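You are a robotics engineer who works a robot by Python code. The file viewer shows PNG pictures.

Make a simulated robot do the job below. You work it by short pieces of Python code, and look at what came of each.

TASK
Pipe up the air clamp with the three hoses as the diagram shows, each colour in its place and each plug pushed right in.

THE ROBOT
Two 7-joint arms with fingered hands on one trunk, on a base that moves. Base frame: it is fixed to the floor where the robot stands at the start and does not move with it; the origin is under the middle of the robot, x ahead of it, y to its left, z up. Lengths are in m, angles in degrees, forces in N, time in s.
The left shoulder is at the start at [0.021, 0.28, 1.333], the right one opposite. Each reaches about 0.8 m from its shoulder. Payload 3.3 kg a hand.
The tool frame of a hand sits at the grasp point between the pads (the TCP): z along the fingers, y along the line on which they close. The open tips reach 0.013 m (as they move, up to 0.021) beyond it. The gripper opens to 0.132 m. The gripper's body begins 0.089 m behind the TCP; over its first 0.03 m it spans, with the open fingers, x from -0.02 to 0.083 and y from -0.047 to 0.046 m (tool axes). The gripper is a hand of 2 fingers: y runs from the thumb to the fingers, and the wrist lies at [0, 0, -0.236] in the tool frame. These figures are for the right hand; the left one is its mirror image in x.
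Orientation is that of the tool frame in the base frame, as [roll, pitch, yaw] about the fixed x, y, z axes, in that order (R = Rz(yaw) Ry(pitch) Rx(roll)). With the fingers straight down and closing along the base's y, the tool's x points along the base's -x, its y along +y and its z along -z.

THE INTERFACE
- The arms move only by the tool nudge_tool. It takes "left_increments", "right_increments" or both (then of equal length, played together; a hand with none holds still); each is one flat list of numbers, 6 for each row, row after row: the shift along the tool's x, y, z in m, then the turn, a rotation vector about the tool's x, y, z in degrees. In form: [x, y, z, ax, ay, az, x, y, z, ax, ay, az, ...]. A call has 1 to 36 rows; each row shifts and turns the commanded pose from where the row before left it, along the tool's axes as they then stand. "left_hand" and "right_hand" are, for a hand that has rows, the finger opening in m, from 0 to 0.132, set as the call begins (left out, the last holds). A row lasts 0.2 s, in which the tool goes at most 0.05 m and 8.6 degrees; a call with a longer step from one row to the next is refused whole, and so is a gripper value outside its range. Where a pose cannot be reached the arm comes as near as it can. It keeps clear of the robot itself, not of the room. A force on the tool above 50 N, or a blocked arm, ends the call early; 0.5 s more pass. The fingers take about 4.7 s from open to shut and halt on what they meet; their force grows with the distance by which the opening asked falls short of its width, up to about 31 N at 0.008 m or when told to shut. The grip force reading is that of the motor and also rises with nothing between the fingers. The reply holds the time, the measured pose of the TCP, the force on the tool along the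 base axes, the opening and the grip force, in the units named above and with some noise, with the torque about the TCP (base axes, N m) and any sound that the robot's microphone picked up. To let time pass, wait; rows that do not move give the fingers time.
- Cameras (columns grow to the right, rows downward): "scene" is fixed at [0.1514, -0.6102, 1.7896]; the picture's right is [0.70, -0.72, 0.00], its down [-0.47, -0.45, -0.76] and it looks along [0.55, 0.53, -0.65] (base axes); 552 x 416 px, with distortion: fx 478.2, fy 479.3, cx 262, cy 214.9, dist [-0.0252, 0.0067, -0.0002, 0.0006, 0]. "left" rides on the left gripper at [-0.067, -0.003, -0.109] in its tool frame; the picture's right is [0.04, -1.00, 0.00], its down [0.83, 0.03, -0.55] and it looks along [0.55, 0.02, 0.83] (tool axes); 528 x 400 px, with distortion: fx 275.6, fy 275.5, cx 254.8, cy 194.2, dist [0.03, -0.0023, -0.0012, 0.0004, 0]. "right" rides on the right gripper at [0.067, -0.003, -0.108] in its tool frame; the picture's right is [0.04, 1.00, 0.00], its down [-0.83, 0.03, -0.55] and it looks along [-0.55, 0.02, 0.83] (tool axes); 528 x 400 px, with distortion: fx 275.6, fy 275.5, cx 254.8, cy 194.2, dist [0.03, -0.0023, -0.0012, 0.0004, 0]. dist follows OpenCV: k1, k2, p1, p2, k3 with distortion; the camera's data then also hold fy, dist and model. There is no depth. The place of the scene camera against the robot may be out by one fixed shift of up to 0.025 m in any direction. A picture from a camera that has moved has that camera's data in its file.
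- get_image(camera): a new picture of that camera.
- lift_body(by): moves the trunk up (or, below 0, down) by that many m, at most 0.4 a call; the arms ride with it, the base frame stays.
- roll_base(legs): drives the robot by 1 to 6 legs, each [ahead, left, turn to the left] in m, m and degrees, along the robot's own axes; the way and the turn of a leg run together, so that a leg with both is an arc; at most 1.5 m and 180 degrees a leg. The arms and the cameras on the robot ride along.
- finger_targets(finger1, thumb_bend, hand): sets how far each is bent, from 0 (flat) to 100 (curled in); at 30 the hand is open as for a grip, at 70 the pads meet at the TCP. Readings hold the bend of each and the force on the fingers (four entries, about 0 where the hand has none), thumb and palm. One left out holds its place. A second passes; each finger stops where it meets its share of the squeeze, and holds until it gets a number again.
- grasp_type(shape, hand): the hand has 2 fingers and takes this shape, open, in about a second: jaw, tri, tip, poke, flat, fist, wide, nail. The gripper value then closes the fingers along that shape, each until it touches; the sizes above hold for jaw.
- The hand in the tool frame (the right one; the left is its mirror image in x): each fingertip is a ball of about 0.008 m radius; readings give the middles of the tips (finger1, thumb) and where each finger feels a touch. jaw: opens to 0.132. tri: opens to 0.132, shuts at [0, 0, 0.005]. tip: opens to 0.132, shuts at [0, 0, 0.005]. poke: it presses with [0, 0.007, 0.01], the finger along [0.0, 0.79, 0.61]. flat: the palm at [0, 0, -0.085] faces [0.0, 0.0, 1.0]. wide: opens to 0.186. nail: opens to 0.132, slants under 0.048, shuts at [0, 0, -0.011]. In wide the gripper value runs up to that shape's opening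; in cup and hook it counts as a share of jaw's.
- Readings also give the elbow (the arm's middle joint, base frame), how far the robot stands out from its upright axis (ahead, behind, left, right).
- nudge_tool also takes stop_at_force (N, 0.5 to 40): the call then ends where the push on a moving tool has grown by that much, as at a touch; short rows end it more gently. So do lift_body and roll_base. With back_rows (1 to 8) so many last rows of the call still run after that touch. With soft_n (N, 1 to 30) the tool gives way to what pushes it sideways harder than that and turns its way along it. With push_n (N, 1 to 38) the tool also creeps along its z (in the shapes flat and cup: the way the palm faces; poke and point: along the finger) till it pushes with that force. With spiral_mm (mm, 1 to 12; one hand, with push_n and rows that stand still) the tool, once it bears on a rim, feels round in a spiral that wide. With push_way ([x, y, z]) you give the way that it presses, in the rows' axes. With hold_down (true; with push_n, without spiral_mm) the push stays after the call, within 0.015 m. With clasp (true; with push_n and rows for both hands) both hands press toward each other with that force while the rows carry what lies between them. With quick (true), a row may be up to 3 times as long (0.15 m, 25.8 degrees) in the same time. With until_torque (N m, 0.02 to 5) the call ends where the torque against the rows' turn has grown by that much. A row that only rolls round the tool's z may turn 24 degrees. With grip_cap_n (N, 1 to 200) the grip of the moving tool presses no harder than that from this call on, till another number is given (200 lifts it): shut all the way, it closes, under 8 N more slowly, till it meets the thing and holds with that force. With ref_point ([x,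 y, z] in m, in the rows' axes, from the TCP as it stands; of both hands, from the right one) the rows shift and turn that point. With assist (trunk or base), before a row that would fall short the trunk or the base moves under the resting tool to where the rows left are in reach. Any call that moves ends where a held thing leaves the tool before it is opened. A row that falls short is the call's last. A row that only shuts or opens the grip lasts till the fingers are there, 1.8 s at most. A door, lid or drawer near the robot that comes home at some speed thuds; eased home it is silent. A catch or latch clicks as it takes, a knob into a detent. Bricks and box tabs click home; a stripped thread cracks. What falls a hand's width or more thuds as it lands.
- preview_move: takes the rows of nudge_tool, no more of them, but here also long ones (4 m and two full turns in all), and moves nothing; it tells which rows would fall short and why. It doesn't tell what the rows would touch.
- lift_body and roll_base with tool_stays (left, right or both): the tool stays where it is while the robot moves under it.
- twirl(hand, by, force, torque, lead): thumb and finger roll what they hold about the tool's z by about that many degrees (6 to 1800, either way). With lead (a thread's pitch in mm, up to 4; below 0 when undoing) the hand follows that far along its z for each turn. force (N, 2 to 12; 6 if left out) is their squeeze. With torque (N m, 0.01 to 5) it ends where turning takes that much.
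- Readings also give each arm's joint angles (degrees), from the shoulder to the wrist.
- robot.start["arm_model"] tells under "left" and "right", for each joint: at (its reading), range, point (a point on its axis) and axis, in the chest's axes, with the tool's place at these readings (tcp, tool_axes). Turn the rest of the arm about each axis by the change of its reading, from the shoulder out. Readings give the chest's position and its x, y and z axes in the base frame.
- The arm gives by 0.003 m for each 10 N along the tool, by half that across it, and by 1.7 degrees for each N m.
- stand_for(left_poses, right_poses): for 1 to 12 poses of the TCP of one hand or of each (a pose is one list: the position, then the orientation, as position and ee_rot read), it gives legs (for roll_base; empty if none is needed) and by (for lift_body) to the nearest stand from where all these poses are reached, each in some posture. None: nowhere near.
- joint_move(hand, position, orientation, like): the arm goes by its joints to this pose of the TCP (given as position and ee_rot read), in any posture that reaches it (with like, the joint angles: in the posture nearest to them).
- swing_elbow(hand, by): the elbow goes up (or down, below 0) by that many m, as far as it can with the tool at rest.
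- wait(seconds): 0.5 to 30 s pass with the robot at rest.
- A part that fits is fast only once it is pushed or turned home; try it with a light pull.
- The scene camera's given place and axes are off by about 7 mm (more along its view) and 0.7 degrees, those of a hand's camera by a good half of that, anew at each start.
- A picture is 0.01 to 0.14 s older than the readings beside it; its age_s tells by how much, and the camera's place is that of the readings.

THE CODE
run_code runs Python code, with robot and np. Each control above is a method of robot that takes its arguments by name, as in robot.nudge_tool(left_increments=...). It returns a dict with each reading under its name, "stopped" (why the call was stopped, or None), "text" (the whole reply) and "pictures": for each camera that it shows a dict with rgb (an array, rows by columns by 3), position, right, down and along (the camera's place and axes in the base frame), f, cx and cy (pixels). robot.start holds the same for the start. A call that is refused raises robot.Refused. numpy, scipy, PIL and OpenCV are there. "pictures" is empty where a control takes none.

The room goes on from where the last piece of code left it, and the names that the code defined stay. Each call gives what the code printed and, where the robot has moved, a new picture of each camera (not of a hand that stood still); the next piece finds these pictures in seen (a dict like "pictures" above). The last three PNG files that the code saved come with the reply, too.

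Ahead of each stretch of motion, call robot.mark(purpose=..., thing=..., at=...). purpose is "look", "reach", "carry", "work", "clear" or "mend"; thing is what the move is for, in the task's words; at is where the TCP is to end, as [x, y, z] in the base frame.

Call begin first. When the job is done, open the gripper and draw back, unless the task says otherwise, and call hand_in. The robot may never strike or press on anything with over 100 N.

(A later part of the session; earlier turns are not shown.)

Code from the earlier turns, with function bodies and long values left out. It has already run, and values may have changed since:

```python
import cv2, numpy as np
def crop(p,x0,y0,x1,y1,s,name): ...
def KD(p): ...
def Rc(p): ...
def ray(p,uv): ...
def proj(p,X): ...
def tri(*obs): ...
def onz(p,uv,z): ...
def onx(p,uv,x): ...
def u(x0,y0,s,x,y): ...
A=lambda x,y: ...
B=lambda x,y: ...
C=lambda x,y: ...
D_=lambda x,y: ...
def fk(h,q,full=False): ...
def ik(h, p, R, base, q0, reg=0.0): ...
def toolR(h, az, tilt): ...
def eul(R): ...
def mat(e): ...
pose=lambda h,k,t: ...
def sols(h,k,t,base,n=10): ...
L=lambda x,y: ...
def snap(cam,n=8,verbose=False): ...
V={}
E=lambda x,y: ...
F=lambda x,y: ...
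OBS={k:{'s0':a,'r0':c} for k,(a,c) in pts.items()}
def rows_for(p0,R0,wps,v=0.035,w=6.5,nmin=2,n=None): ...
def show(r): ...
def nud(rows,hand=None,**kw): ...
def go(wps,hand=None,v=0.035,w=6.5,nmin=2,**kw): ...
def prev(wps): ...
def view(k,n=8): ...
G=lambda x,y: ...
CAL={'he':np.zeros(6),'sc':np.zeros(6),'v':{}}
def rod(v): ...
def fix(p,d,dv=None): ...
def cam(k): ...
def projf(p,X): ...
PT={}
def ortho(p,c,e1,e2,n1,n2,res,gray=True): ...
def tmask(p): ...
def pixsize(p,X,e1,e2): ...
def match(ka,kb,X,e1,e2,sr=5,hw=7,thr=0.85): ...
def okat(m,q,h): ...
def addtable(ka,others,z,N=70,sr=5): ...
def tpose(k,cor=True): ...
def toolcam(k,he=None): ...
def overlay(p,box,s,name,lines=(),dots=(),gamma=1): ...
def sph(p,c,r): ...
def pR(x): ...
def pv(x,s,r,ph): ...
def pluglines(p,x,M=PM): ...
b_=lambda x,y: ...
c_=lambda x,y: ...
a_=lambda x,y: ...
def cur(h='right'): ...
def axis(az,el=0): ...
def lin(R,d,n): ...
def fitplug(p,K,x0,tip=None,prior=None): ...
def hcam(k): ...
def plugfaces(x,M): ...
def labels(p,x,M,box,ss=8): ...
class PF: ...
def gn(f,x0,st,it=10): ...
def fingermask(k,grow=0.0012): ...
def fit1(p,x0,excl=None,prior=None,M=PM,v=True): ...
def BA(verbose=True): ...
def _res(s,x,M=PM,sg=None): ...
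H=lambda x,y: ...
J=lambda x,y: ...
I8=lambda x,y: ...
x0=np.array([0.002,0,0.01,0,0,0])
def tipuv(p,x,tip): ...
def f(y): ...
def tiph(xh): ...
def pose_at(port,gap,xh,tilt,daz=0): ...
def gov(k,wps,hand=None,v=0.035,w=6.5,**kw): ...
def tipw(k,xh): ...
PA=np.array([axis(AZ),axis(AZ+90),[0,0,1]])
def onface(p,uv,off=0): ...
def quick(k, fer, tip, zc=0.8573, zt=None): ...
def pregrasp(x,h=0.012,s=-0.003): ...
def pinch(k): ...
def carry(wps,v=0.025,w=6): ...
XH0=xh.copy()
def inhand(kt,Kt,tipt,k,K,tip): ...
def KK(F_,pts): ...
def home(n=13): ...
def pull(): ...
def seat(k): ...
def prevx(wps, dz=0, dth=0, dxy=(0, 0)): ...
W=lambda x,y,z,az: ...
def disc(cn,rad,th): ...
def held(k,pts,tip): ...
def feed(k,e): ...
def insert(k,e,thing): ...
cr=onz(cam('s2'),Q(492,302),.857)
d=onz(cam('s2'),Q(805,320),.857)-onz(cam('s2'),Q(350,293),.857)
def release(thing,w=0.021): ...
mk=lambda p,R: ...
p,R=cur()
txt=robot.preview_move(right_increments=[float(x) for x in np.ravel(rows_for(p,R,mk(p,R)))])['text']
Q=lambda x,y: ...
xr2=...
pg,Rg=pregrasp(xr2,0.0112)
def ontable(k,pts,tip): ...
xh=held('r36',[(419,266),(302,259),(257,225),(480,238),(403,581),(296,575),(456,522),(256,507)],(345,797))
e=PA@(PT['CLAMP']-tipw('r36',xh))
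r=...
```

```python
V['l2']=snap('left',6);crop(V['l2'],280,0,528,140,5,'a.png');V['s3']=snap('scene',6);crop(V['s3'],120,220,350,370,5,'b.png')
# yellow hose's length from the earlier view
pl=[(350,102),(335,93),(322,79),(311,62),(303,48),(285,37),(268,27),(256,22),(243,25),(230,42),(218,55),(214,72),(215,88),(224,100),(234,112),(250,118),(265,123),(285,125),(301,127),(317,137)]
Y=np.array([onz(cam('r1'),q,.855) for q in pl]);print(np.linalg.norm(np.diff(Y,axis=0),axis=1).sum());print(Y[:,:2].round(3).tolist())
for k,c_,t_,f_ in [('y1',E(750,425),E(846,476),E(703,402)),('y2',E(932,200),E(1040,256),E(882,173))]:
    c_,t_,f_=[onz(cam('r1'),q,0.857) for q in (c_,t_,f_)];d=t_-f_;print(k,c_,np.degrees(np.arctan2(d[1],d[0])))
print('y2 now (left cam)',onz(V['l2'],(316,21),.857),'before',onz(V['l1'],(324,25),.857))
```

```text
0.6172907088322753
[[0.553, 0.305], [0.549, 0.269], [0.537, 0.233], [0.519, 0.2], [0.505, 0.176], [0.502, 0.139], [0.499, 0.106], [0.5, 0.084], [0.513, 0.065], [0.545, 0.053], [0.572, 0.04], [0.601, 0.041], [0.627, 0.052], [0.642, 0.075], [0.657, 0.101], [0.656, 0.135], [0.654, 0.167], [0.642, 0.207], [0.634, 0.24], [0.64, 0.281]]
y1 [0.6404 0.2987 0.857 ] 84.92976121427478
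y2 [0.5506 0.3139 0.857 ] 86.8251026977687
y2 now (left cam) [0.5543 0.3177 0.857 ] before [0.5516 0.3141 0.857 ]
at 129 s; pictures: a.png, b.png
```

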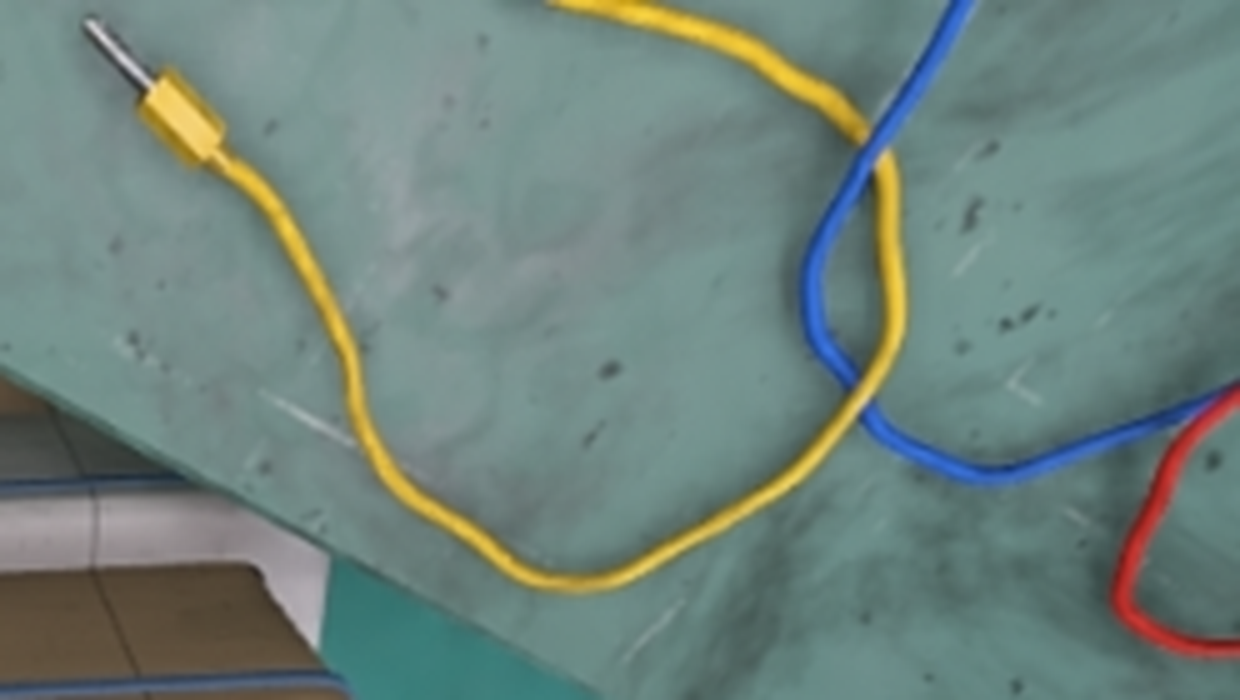

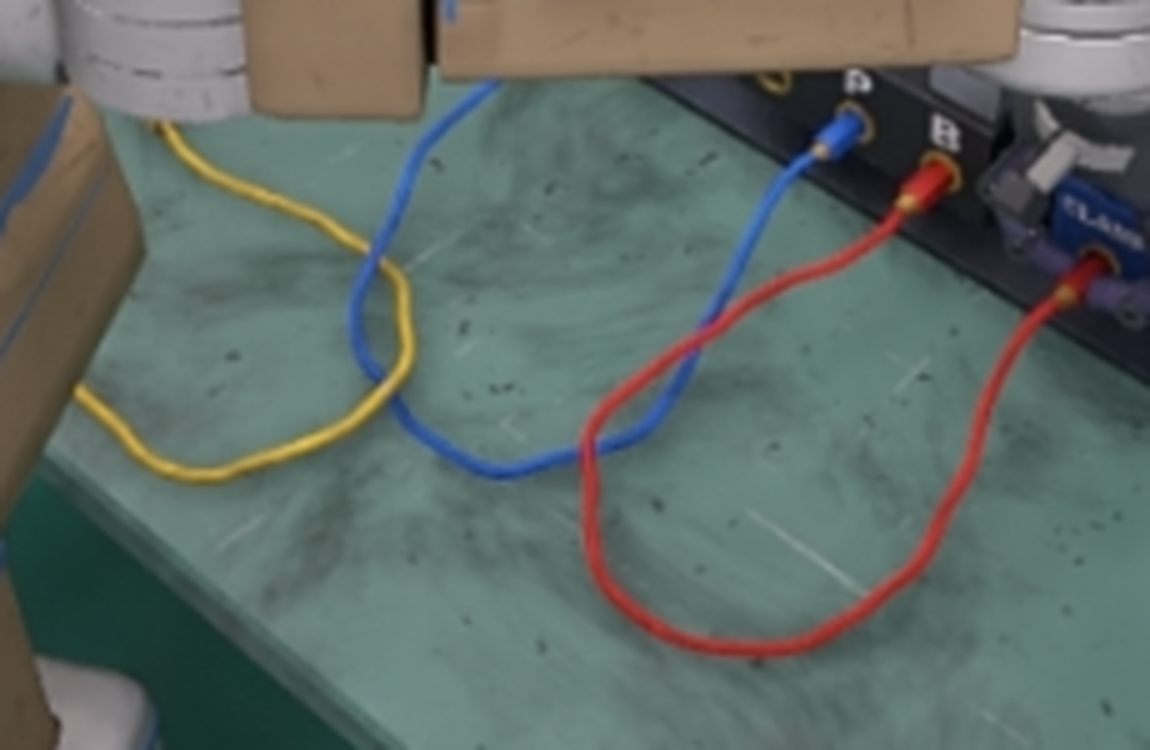

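```python
xy1=np.array([0.6404,0.2987,0.857,85,0,0]);pg,Rg=pregrasp(xy1,0.03)
mk=lambda p,R:[(p+[-0.012,0,0.028],R),W(.78,-.08,.955,18),W(.68,.16,.935,62),W(.64,.28,.89,83),(pg,Rg)]
p,R=cur();txt=robot.preview_move(right_increments=[float(x) for x in np.ravel(rows_for(p,R,mk(p,R),v=0.04))])['text'];print(txt)
prevx([W(.78,-.08,.955,18),W(.68,.16,.935,62),W(.56,.2,.88,105),W(.56,.2,.846,105),W(.57,.15,.846,110),W(.54,.22,.846,100)])
if txt.startswith('every'):
    r=release('red hose plug in cylinder port CLAMP',0.024)
    if r['right_gripper_width']>0.018:
        robot.mark(purpose='reach',thing='yellow hose plug',at=list(pg-[0,0,.02]))
        r=go(mk(*cur()),v=0.04)
        view('r37');overlay(cam('r37'),(190,120,350,270),7,'a.png',pluglines(cam('r37'),xy1))
```

```text
every row is in reach
right fingertips at the last pose, as now bent (base frame): [[0.626, 0.294, 0.879], [0.649, 0.292, 0.878]]
0 0 (0, 0) every row is in reach
stopped: None t 131.1
  position [0.8581, -0.187, 0.9001]
  ee_rot [-180.0, -1.2, -177.3]
  ft_force [0.2, -0.4, 0.7]
  wrist_torque [-0.03, 0.01, -0.03]
  gripper_width 0.024
  gripper_force 0.1
  finger forces [0.1, 0.1, 0.0, 0.1, 0.0, 0.0]
  fingertips [[0.0001, 0.0201, -0.0109], [0.0, -0.0207, -0.0116]]
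  joint angles [81.2, 76.8, -101.0, 78.0, -70.9, 2.5, 31.0]
  > right_mean force: [-0.37, -0.02, -0.16]
  > right joints allow a turn about the tool's z of: [140.0, -210.0]
stopped: None t 135.4
  position [0.6368, 0.2936, 0.8663]
  ee_rot [180.0, -0.1, -95.0]
  ft_force [-1.2, -0.1, 0.2]
  wrist_torque [0.01, -0.01, 0.0]
  gripper_width 0.024
  gripper_force 0.0
  finger forces [0.0, 0.1, 0.0, 0.1, 0.1, 0.0]
  fingertips [[0.0001, 0.0201, -0.0109], [0.0, -0.0207, -0.0116]]
  joint angles [86.0, -4.5, -116.6, 77.5, -63.4, 1.0, 30.3]
  > right joints allow a turn about the tool's z of: [150.0, -220.0]
r37 cam in tool [ 0.067 -0.003 -0.108]
at 135 s; pictures: scene, right, a.png
```

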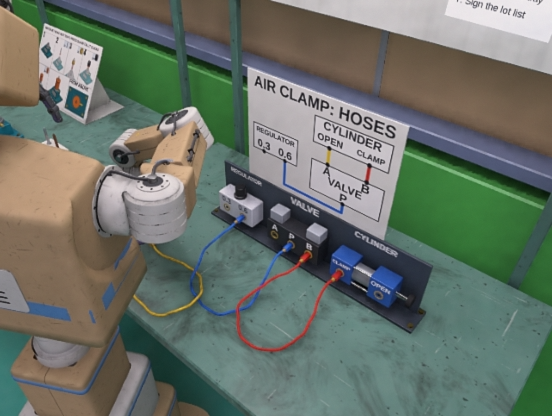

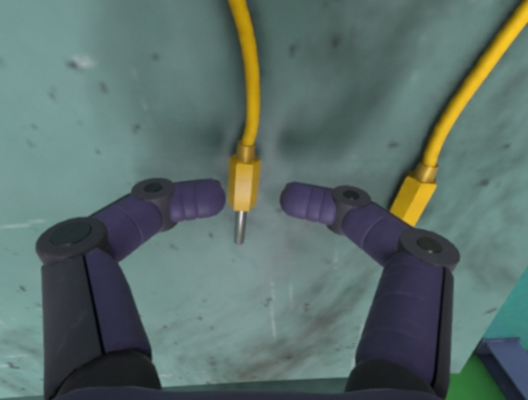

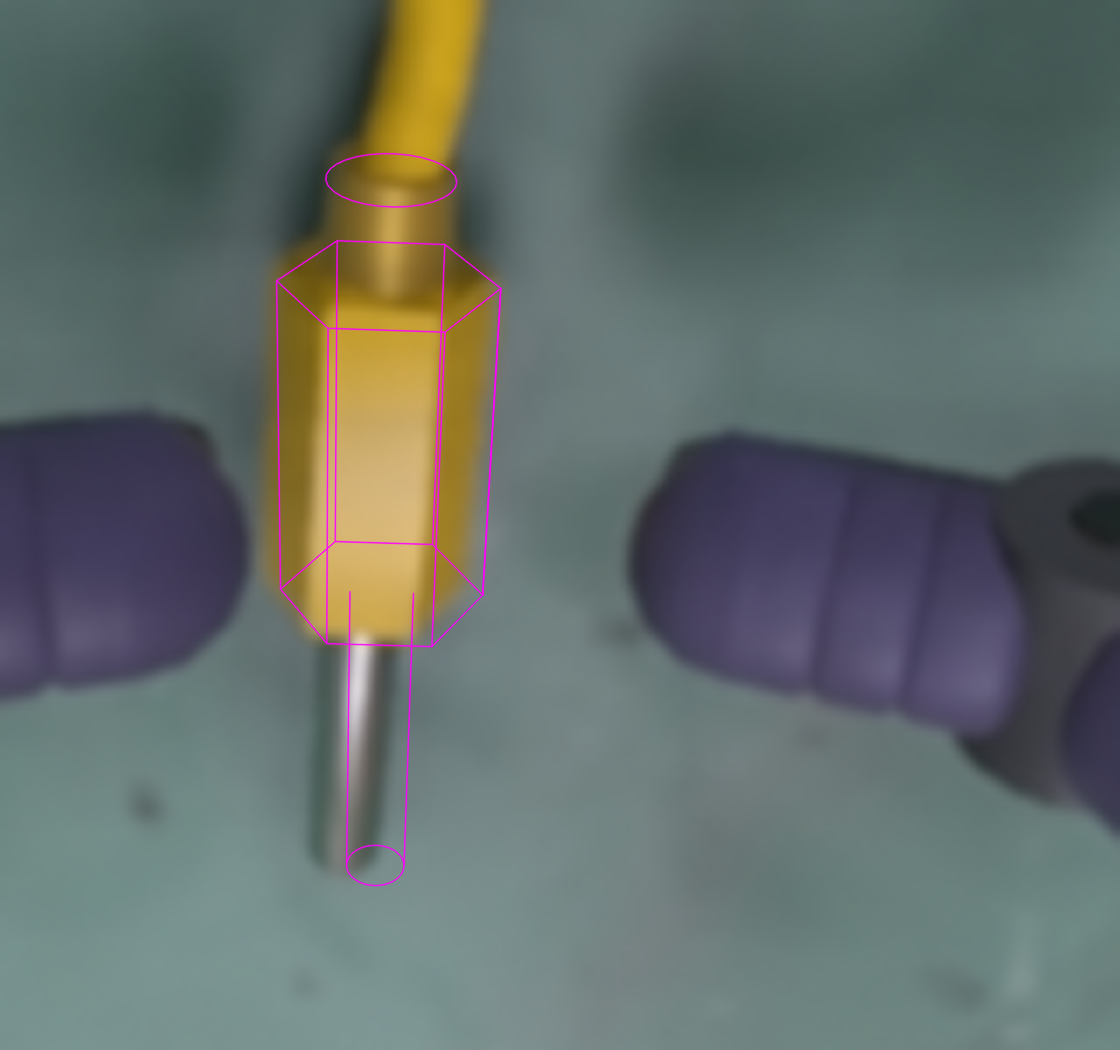

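```python
xy1=fitplug(cam('r37'),KK(Q,[(444,313),(325,306),(273,268),(502,280),(415,640),(305,636),(470,590),(261,580)]),xy1,Q(340,877),prior=lambda x:(x[2]-0.857)/.0005)
pg,Rg=pregrasp(xy1,0.0112);p,R=cur()
r=go([(np.r_[pg[:2],pg[2]+0.009],Rg),(pg,Rg)],v=0.008)
r=pinch('r38')
if r['right_gripper_force']>10 and r['right_gripper_width']>0.0105:
    port=PT['OPEN'].copy();port[2]=0.9123;tg=pose_at(port,0.018,XH0,-1)
    wps=[W(.67,.26,.91,72),W(.75,.14,.945,45),W(.775,-.02,.945,18)];prev(wps+[W(.79,-.2,.938,3),W(.805,-.285,.918,3),tg])
    robot.mark(purpose='carry',thing='yellow hose plug to cylinder port OPEN',at=list(tg[0]))
    r=carry(wps)
    view('r39');V['l3']=snap('left',3);crop(V['l3'],280,0,528,140,5,'a.png')
```

```text
plug [ 0.6411  0.2975  0.8573 82.3052  0.6802 -0.5823] +- [0.0001 0.0003 0.0004 0.185  0.3813 0.838 ] rms 1.19
stopped: None t 136.5
  position [0.6429, 0.2946, 0.8493]
  ee_rot [-179.8, 0.2, -97.8]
  ft_force [-0.3, 0.2, 1.4]
  wrist_torque [0.02, 0.01, 0.01]
  gripper_width 0.024
  gripper_force 0.2
  finger forces [0.0, 0.0, 0.0, 0.1, 0.0, 0.0]
  fingertips [[0.0001, 0.0201, -0.0109], [0.0, -0.0207, -0.0116]]
  joint angles [83.5, -4.9, -117.7, 73.9, -62.0, 0.2, 30.3]
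  > right joints allow a turn about the tool's z of: [160.0, -220.0]
stopped: None t 138.2
  position [0.6413, 0.2938, 0.8466]
  ee_rot [-179.8, 0.2, -97.8]
  ft_force [-0.9, -0.9, 4.9]
  wrist_torque [0.01, 0.01, -0.01]
  gripper_width 0.0243
  gripper_force 0.0
  finger forces [2.6, 0.0, 0.0, 0.0, 2.5, 0.0]
  fingertips [[0.0001, 0.0201, -0.0109], [0.0005, -0.0202, -0.0116]]
  joint angles [83.0, -5.2, -118.0, 73.1, -61.7, 0.1, 29.9]
  > right_mean force: [-0.15, -0.6, 2.24]
  > right_touch: [[0.0009, 0.0176, -0.0032], [-0.0006, -0.0202, -0.0034]]
  > right joints allow a turn about the tool's z of: [160.0, -220.0]
stopped: None t 139.8
  position [0.6423, 0.294, 0.8457]
  ee_rot [-179.8, 0.2, -97.8]
  ft_force [1.4, 1.3, 3.9]
  wrist_torque [-0.02, 0.0, 0.01]
  gripper_width 0.0118
  gripper_force 12.1
  finger forces [10.7, 0.0, 0.0, 0.0, 10.8, 0.0]
  fingertips [[0.0004, 0.0125, -0.0119], [-0.0004, -0.0154, -0.0123]]
  joint angles [82.9, -5.1, -118.0, 73.3, -61.6, -0.2, 30.0]
  > right_mean force: [0.24, 0.31, 1.52]
  > right_touch: [[0.0008, 0.0066, -0.0114], [0.0, -0.0097, -0.0119]]
  > right joints allow a turn about the tool's z of: [160.0, -220.0]
r38 cam in tool [ 0.067 -0.003 -0.108]
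every row is in reach
right fingertips at the last pose, as now bent (base frame): [[0.817, -0.288, 0.914], [0.818, -0.315, 0.914]]
20 rows
stopped: None t 144.7
  position [0.7782, -0.02, 0.9434]
  ee_rot [179.9, -0.2, -161.9]
  ft_force [0.4, 0.2, -0.8]
  wrist_torque [-0.01, 0.03, -0.08]
  gripper_width 0.0095
  gripper_force 12.1
  finger forces [10.4, 0.0, 0.1, 0.0, 9.3, 0.0]
  fingertips [[0.0003, 0.0107, -0.0106], [0.0004, -0.014, -0.0127]]
  joint angles [100.9, 63.1, -116.8, 114.4, -72.3, -2.8, 63.7]
  > right_touch: [[0.0007, 0.0065, -0.0115], [-0.0009, -0.0078, -0.0104]]
  > right joints allow a turn about the tool's z of: [110.0, -240.0]
r39 cam in tool [ 0.067 -0.003 -0.108]
at 145 s; pictures: scene, right, b.png, a.png
```

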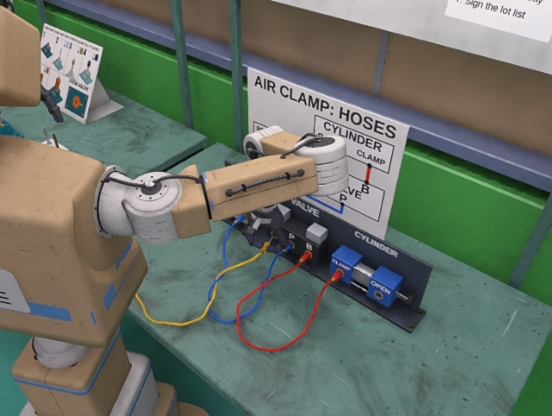

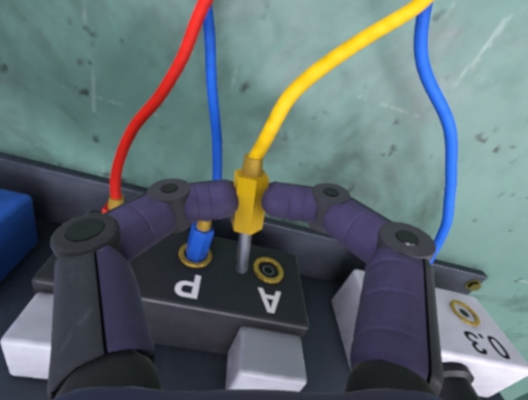

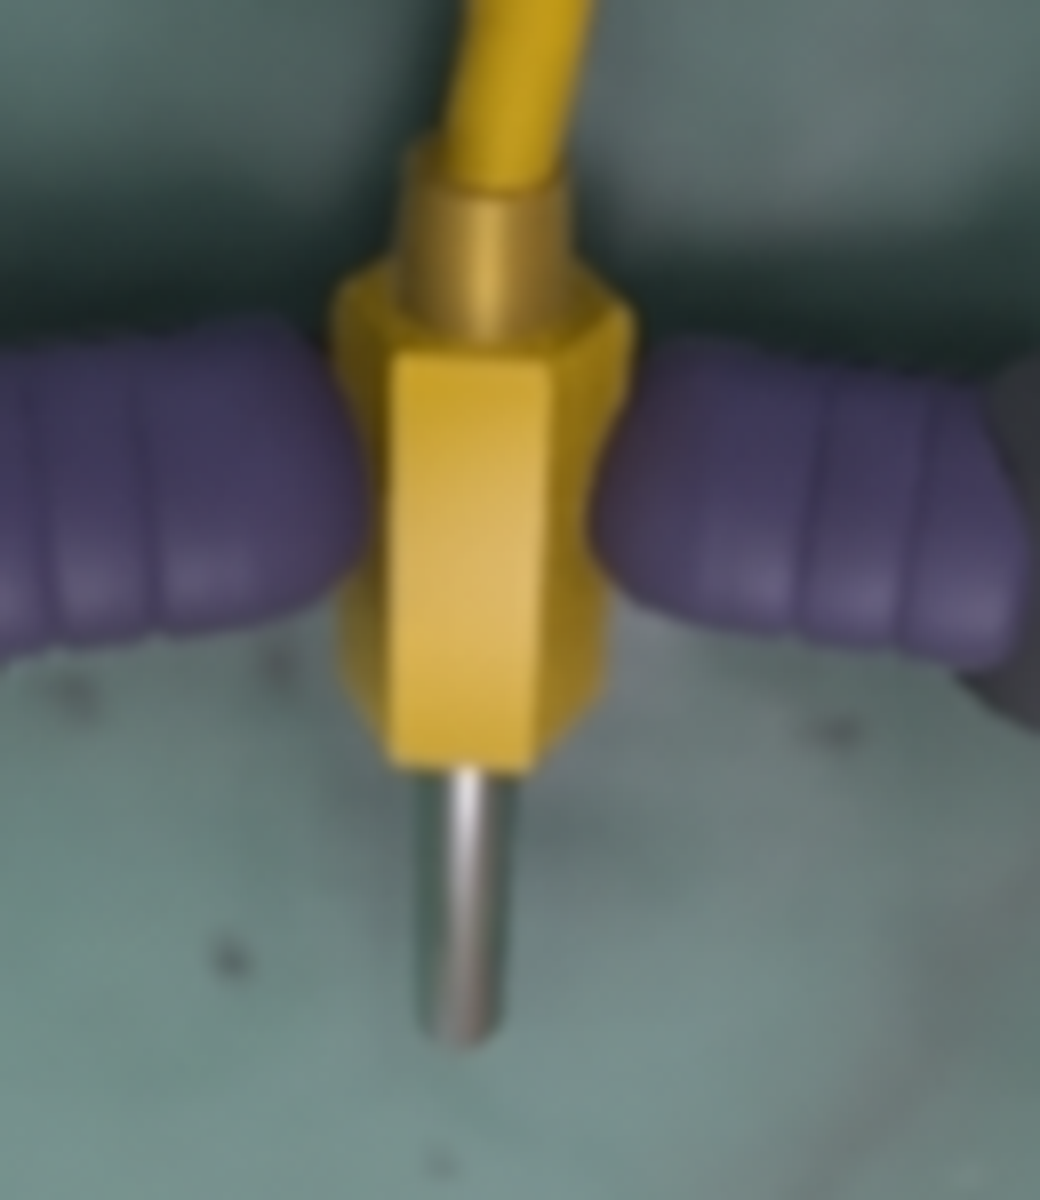

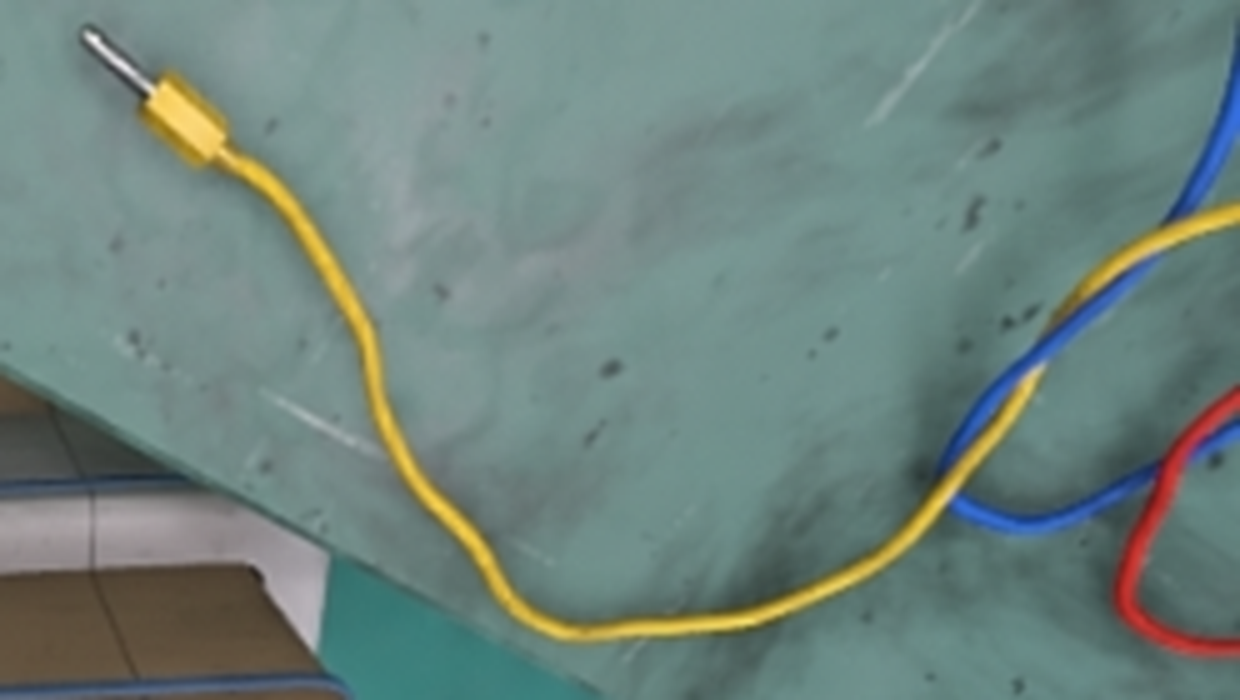

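```python
overlay(V['r39'],(190,140,320,340),6,'a.png',gamma=.9);V['s4']=snap('scene',6);crop(V['s4'],120,200,350,370,5,'b.png')
xt=ontable('r38',[(552,360),(392,351),(331,305),(639,320),(535,773),(389,768),(606,695),(338,680)],(459,1053))
```

```text
plug [ 0.0022 -0.0016  0.0105  0.201   0.4831  3.3527] +- [0.0002 0.0001 0.0002 0.162  0.2567 0.6877] rms 1.97
at 145 s; pictures: a.png, b.png
```

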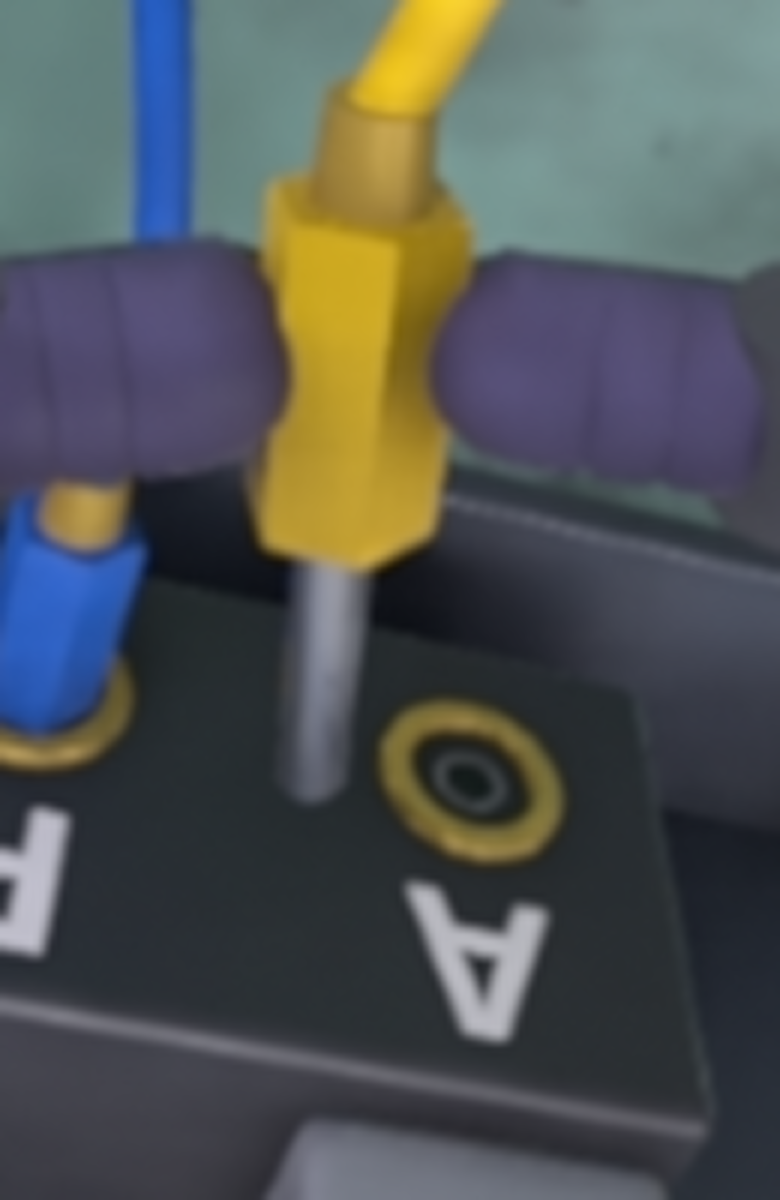

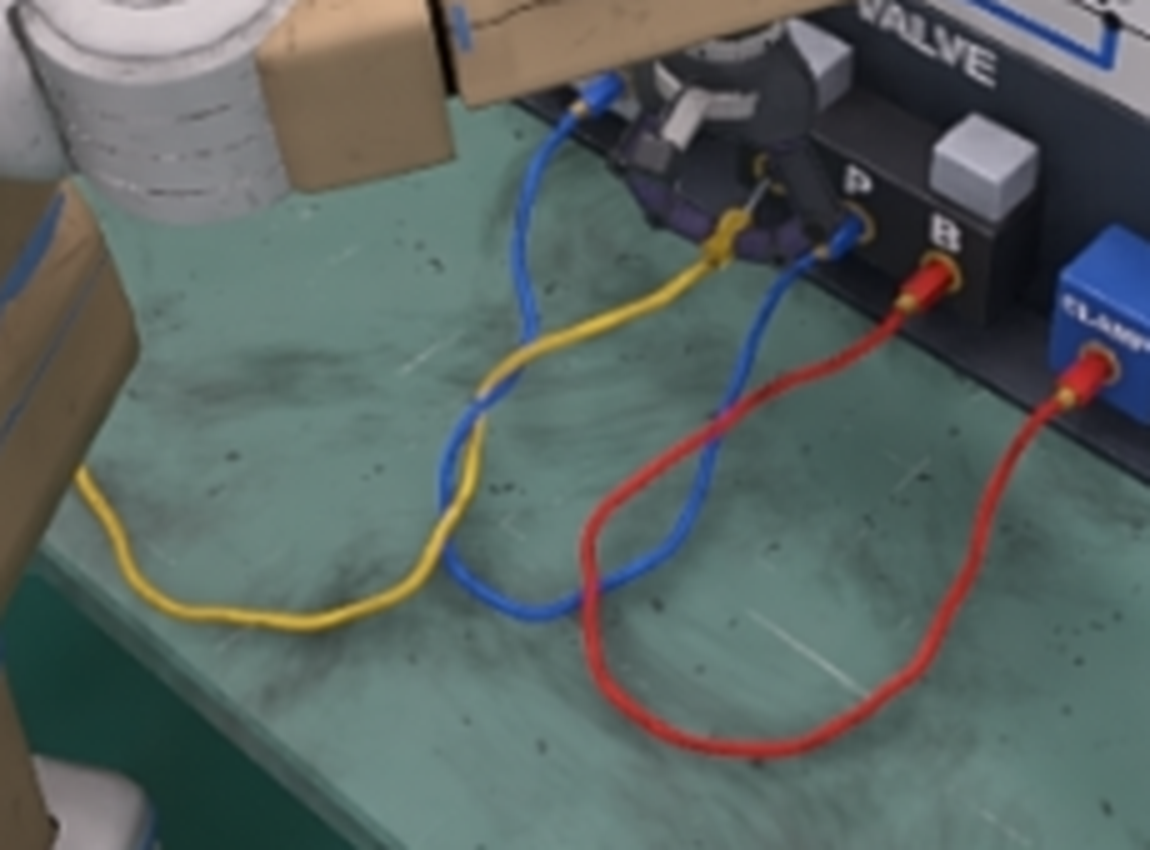

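```python
xh=held('r39',[(400,238),(293,218),(268,180),(470,222),(357,571),(262,553),(437,538)],(311,804))
OBS['A']['r39']=J(468,779)
port=PT['OPEN'].copy();port[2]=0.9123;tg=pose_at(port,0.02,xh,-2.5,-xh[3])
wps=[W(.772,-.15,.94,-15),W(.778,-.28,.922,-25),W(.792,-.322,.907,-8),tg]
p,R=cur();txt=robot.preview_move(right_increments=[float(x) for x in np.ravel(rows_for(p,R,wps+[pose_at(port,-0.031,xh,-2.5,-xh[3])],v=0.02))])['text'];print(txt)
if txt.startswith('every'):
    r=go(wps,v=0.02,w=5,hand=0.0,grip_cap_n=18)
    view('r40');overlay(V['r40'],(190,140,320,340),6,'a.png',gamma=.8);V['s5']=snap('scene',6);crop(V['s5'],120,200,430,380,4,'b.png')
```

```text
plug [ 0.002  -0.0019  0.0085 -3.4062  6.8355 16.9884] +- [0.0003 0.0001 0.0004 0.1659 0.3948 0.8271] rms 1.97
every row is in reach
right fingertips at the last pose, as now bent (base frame): [[0.864, -0.286, 0.912], [0.867, -0.31, 0.913]]
stopped: None t 149.4
  position [0.8134, -0.2997, 0.8987]
  ee_rot [-179.7, -2.5, -173.7]
  ft_force [0.1, 0.3, -0.2]
  wrist_torque [0.02, 0.01, -0.02]
  gripper_width 0.008
  gripper_force 17.3
  finger forces [16.1, 0.2, 0.0, 0.1, 15.1, 0.0]
  fingertips [[0.0003, 0.0107, -0.0106], [-0.0005, -0.0127, -0.0127]]
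  joint angles [89.5, 90.1, -114.3, 74.9, -68.0, 6.4, 11.5]
  > right_touch: [[-0.0005, 0.006, -0.0105], [0.0003, -0.0085, -0.0112]]
  > right joints allow a turn about the tool's z of: [160.0, -180.0]
r40 cam in tool [ 0.067 -0.003 -0.108]
at 149 s; pictures: scene, right, a.png, b.png
```

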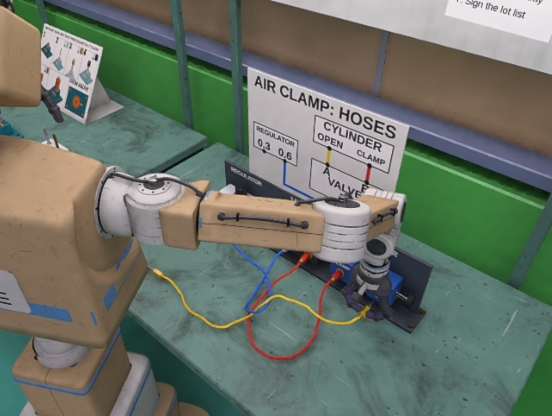

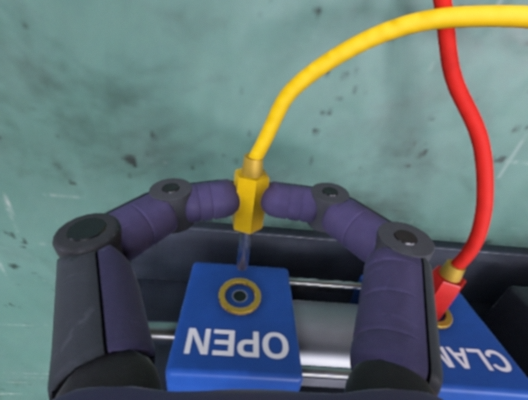

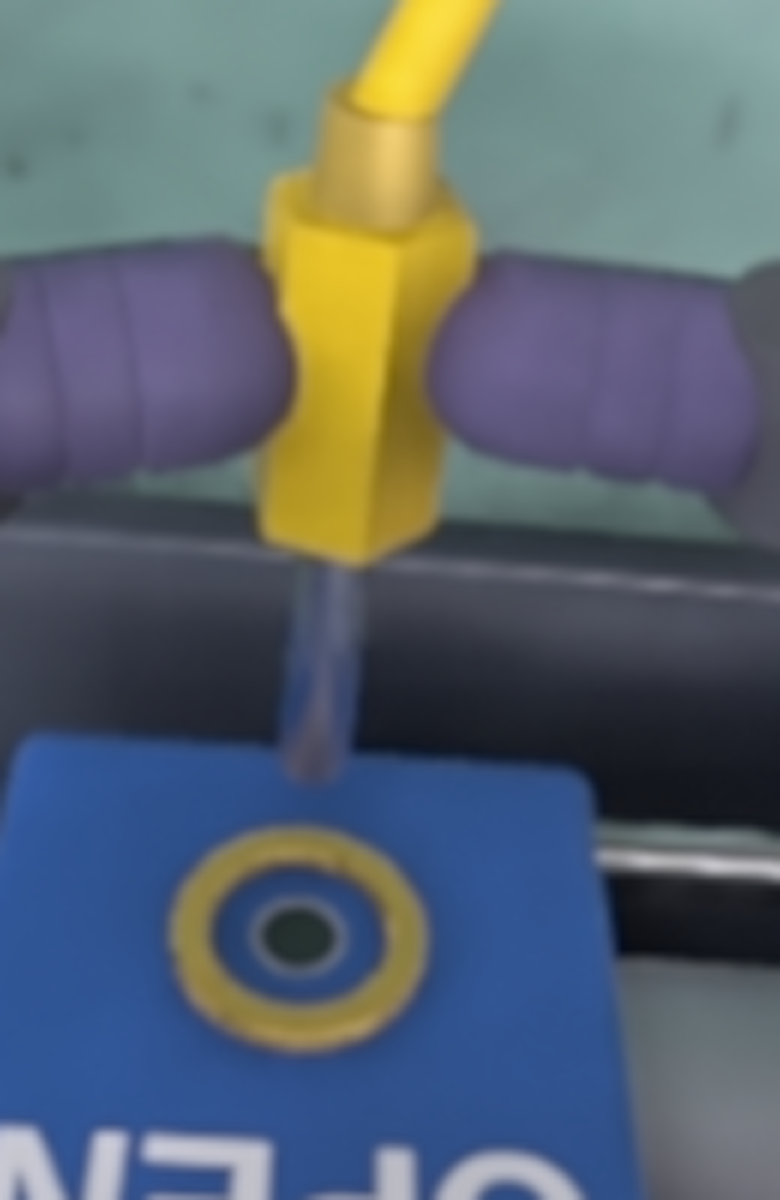

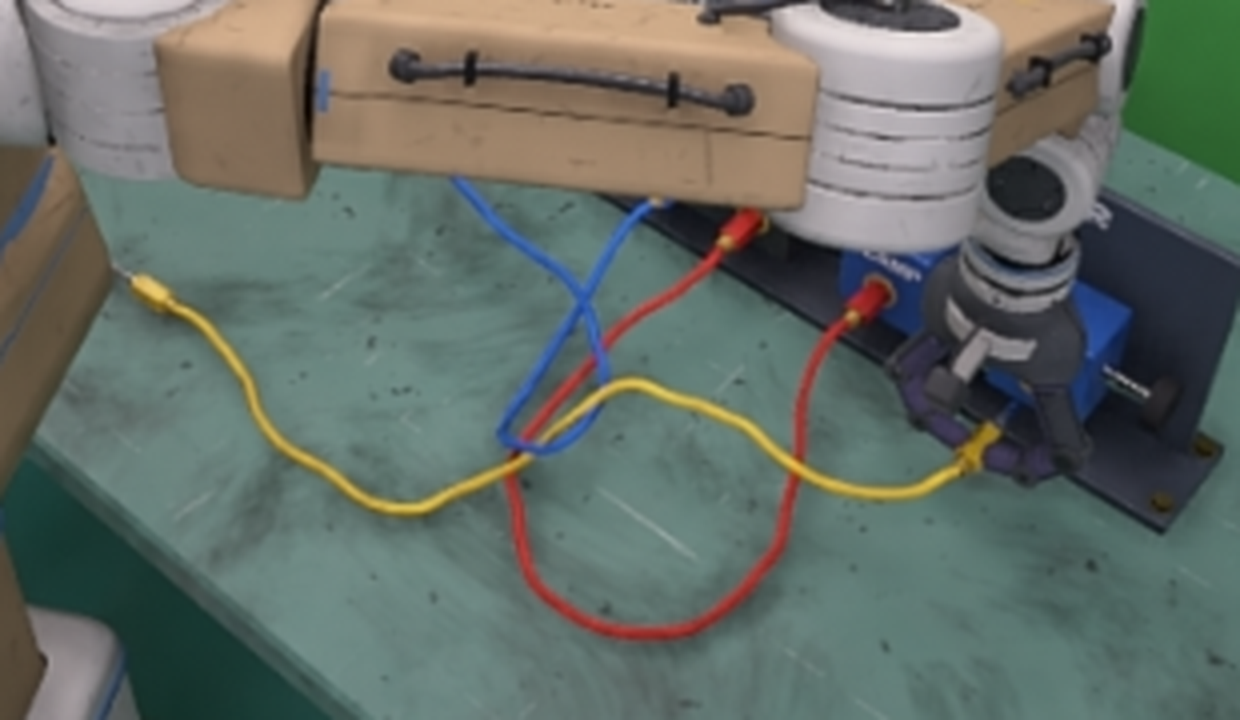

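```python
xh=held('r40',[(398,240),(293,216),(270,175),(476,228),(360,567),(263,543),(437,534)],(311,785))
OBS['OPEN']['r40']=J(299,937);addtable('r40',['r29','r36','s0'],CAL['z'],N=30);addtable('r39',['r16','r26','r1'],CAL['z'],N=20);BA(['A','B','P','CLAMP','OPEN'])
e=PA@(PT['OPEN']-tipw('r40',xh));print('port - tip',e,tiph(xh),CAL['v']['r40'])
```

```text
plug [ 0.0018 -0.0016  0.0082 -3.6689  4.416  19.0418] +- [0.0003 0.0001 0.0004 0.1662 0.3798 0.8058] rms 1.99
r40 table features 8
r39 table features 5
he [ 0.0007 -0.0002 -0.0056 -0.001   0.005   0.0038] +- [0.0002 0.0003 0.0005 0.0008 0.0009 0.0009]
table z 0.8498 0.0006
{'r0': (59, 0.16), 'r1': (83, 0.12), 'r11': (20, 0.08), 'r16': (32, 0.14), 'r17': (21, 0.12), 'r2': (88, 0.13), 'r23': (24, 0.12), 'r26': (17, 0.08), 'r29': (16, 0.06), 'r3': (74, 0.07), 'r33': (14, 0.15), 'r36': (13, 0.09), 'r39': (6, 0.1), 'r4': (43, 0.1), 'r40': (9, 0.08), 'r7': (59, 0.06), 'r9': (11, 0.07), 's0': (96, 0.17)}
A [0.8619 0.0239 0.9127] [0.0009 0.0005 0.0009]
P [ 0.865  -0.0325  0.9126] [0.001  0.0004 0.0009]
B [ 0.8685 -0.0893  0.9118] [0.0007 0.0004 0.0007]
CLAMP [ 0.8727 -0.1871  0.9123] [0.0009 0.0004 0.0009]
OPEN [ 0.8792 -0.2968  0.9117] [0.0011 0.0005 0.001 ]
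port - tip [0.021  0.0004 0.0011] [ 0.0443 -0.0044  0.0115] [-0.0004  0.     -0.0005  0.0001  0.0005 -0.0004]
at 149 s; pictures: none, as the robot has not moved
```

```python
e[2]=0.0008
r=insert('r40',e,'yellow hose plug into cylinder port OPEN')
```

```text
stopped: None t 151.9
  position [0.8424, -0.2981, 0.9022]
  ee_rot [-179.7, -2.5, -173.8]
  ft_force [-2.7, 0.6, 0.9]
  wrist_torque [0.06, -0.01, -0.06]
  gripper_width 0.008
  gripper_force 18.1
  finger forces [16.3, 0.1, 0.0, 0.1, 15.3, 0.1]
  fingertips [[0.0003, 0.0107, -0.0106], [-0.0005, -0.0127, -0.0127]]
  joint angles [88.2, 83.6, -114.4, 64.7, -67.9, 10.8, 8.7]
  > right_touch: [[0.0007, 0.0059, -0.0111], [-0.0006, -0.0074, -0.0107]]
  > right joints allow a turn about the tool's z of: [160.0, -180.0]
depth [ 0.0071 -0.0003  0.0022]
r40f cam in tool [ 0.067 -0.003 -0.108]
shift in fingers [0 0] 0.96966517
at 152 s; pictures: scene, right, c.png
```

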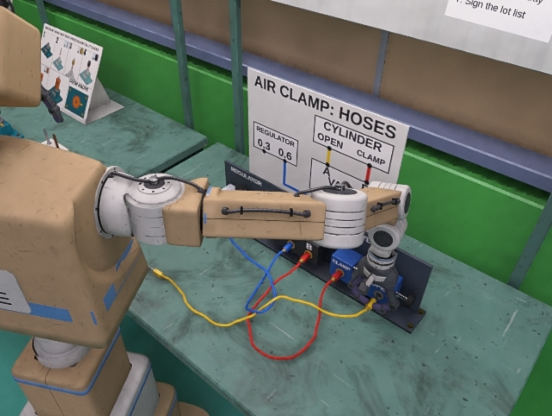

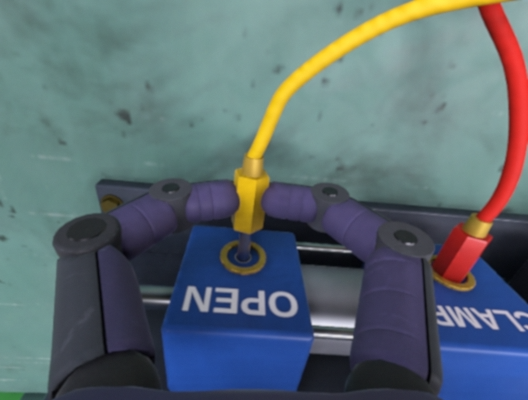

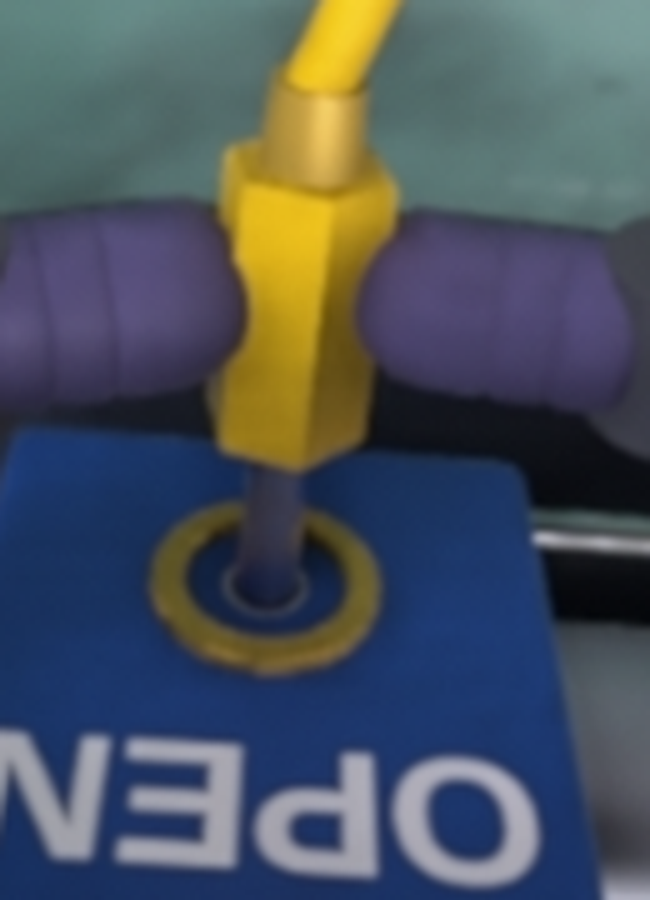

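```python
r=seat('r40')
V['s6']=snap('scene',6);V['l4']=snap('left',4);crop(V['l4'],300,0,528,150,5,'c.png')
```

```text
stopped: None t 155.0
  position [0.8646, -0.2987, 0.9019]
  ee_rot [-179.5, -2.7, -174.0]
  ft_force [-25.6, 2.8, 2.6]
  wrist_torque [0.0, -0.29, -0.06]
  gripper_width 0.0072
  gripper_force 28.2
  finger forces [29.0, 0.1, 0.0, 0.1, 24.4, 0.0]
  fingertips [[0.0004, 0.0118, -0.0105], [0.0003, -0.0117, -0.0117]]
  joint angles [85.5, 75.6, -115.9, 51.1, -67.5, 17.5, 4.8]
  > right_mean force: [-15.16, 0.93, 2.9]
  > right_touch: [[0.0004, 0.007, -0.0114], [0.0001, -0.0069, -0.0114]]
  > right joints allow a turn about the tool's z of: [180.0, -180.0]
  > heard: snap
depth [ 0.0295 -0.0008  0.0024]
r40a cam in tool [ 0.067 -0.003 -0.108]
stopped: None t 156.4
  position [0.8629, -0.2974, 0.9029]
  ee_rot [-179.7, -2.1, -173.7]
  ft_force [9.8, -3.1, 2.0]
  wrist_torque [0.0, 0.11, -0.05]
  gripper_width 0.0071
  gripper_force 28.0
  finger forces [25.8, 0.0, 0.1, 0.1, 28.3, 0.0]
  fingertips [[0.0002, 0.0117, -0.0107], [0.0, -0.0124, -0.0121]]
  joint angles [86.8, 79.4, -114.0, 57.5, -67.9, 13.7, 6.4]
  > right_mean force: [0.11, -1.59, 3.94]
  > right_touch: [[0.0009, 0.0065, -0.0094], [-0.0001, -0.0068, -0.0106]]
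  > right joints allow a turn about the tool's z of: [170.0, -180.0]
depth [0.0277 0.0002 0.0026]
r40b cam in tool [ 0.067 -0.003 -0.108]
at 156 s; pictures: scene, right, b.png, a.png, c.png
```

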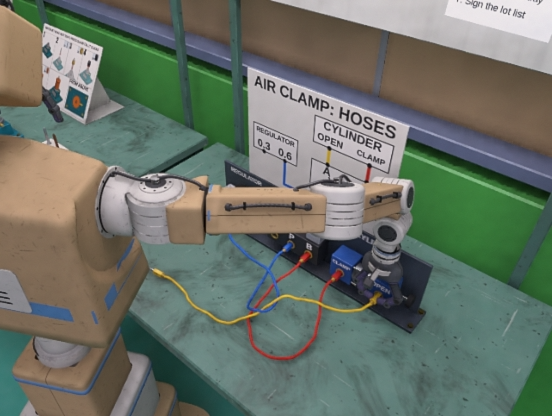

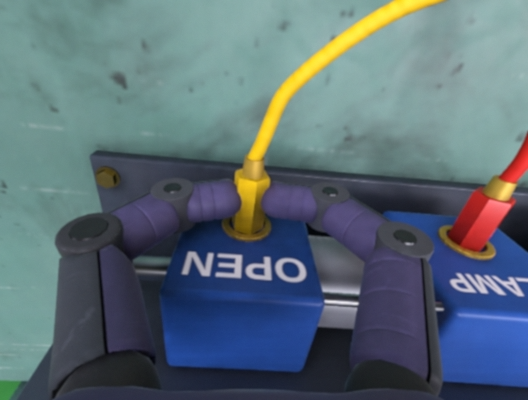

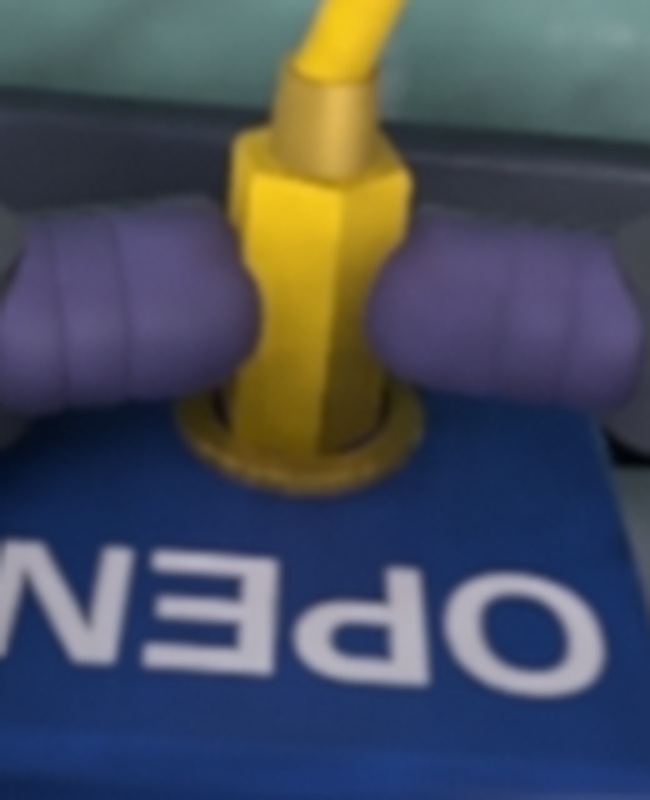

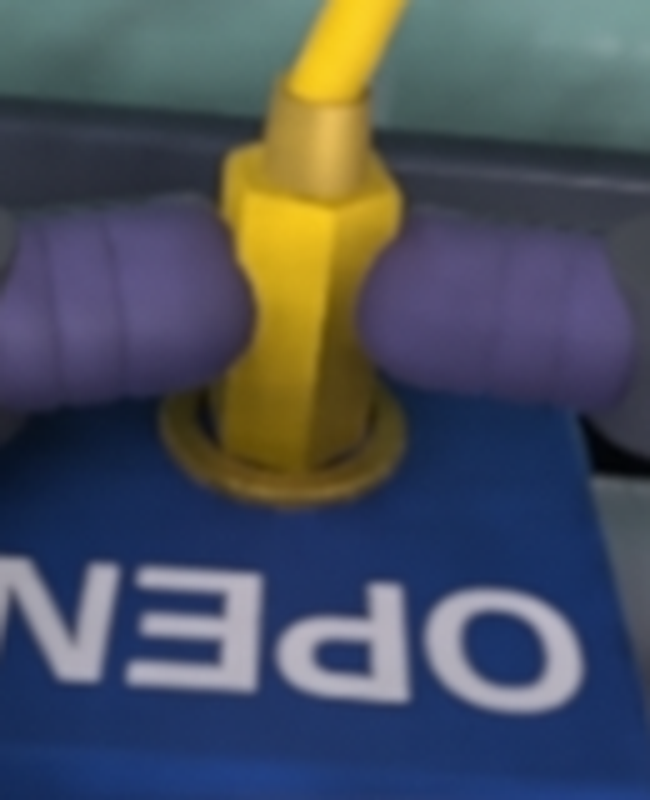

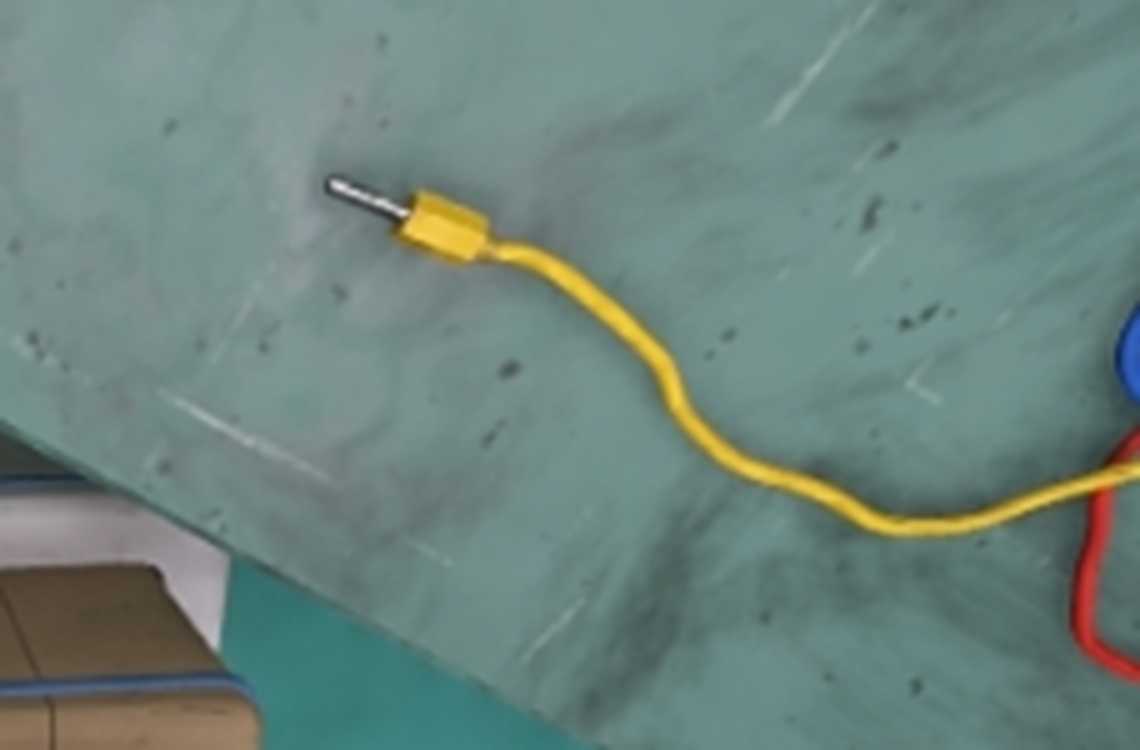

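```python
Lq=lambda x,y:u(300,0,5,x,y)
c_=onz(V['l4'],Lq(441,227),.857);d=onz(V['l4'],Lq(327,181),.857)-onz(V['l4'],Lq(490,249),.857)
xy2=np.r_[c_,np.degrees(np.arctan2(d[1],d[0])),0,0];print(xy2,onz(cam('s6'),(157.5,272.5),.857))
crop(V['l4'],440,0,528,140,8,'a.png');crop(V['s6'],200,225,400,370,6,'b.png')
print('blue tip',tri((cam('s6'),(247,307)),(V['l4'],(525.5,71))))
```

```text
[  0.587    0.1885   0.857  100.5872   0.       0.    ] [0.584  0.1858 0.857 ]
blue tip (array([ 0.6735, -0.0627,  0.8512]), [0.0027, 0.0027])
at 156 s; pictures: a.png, b.png
```

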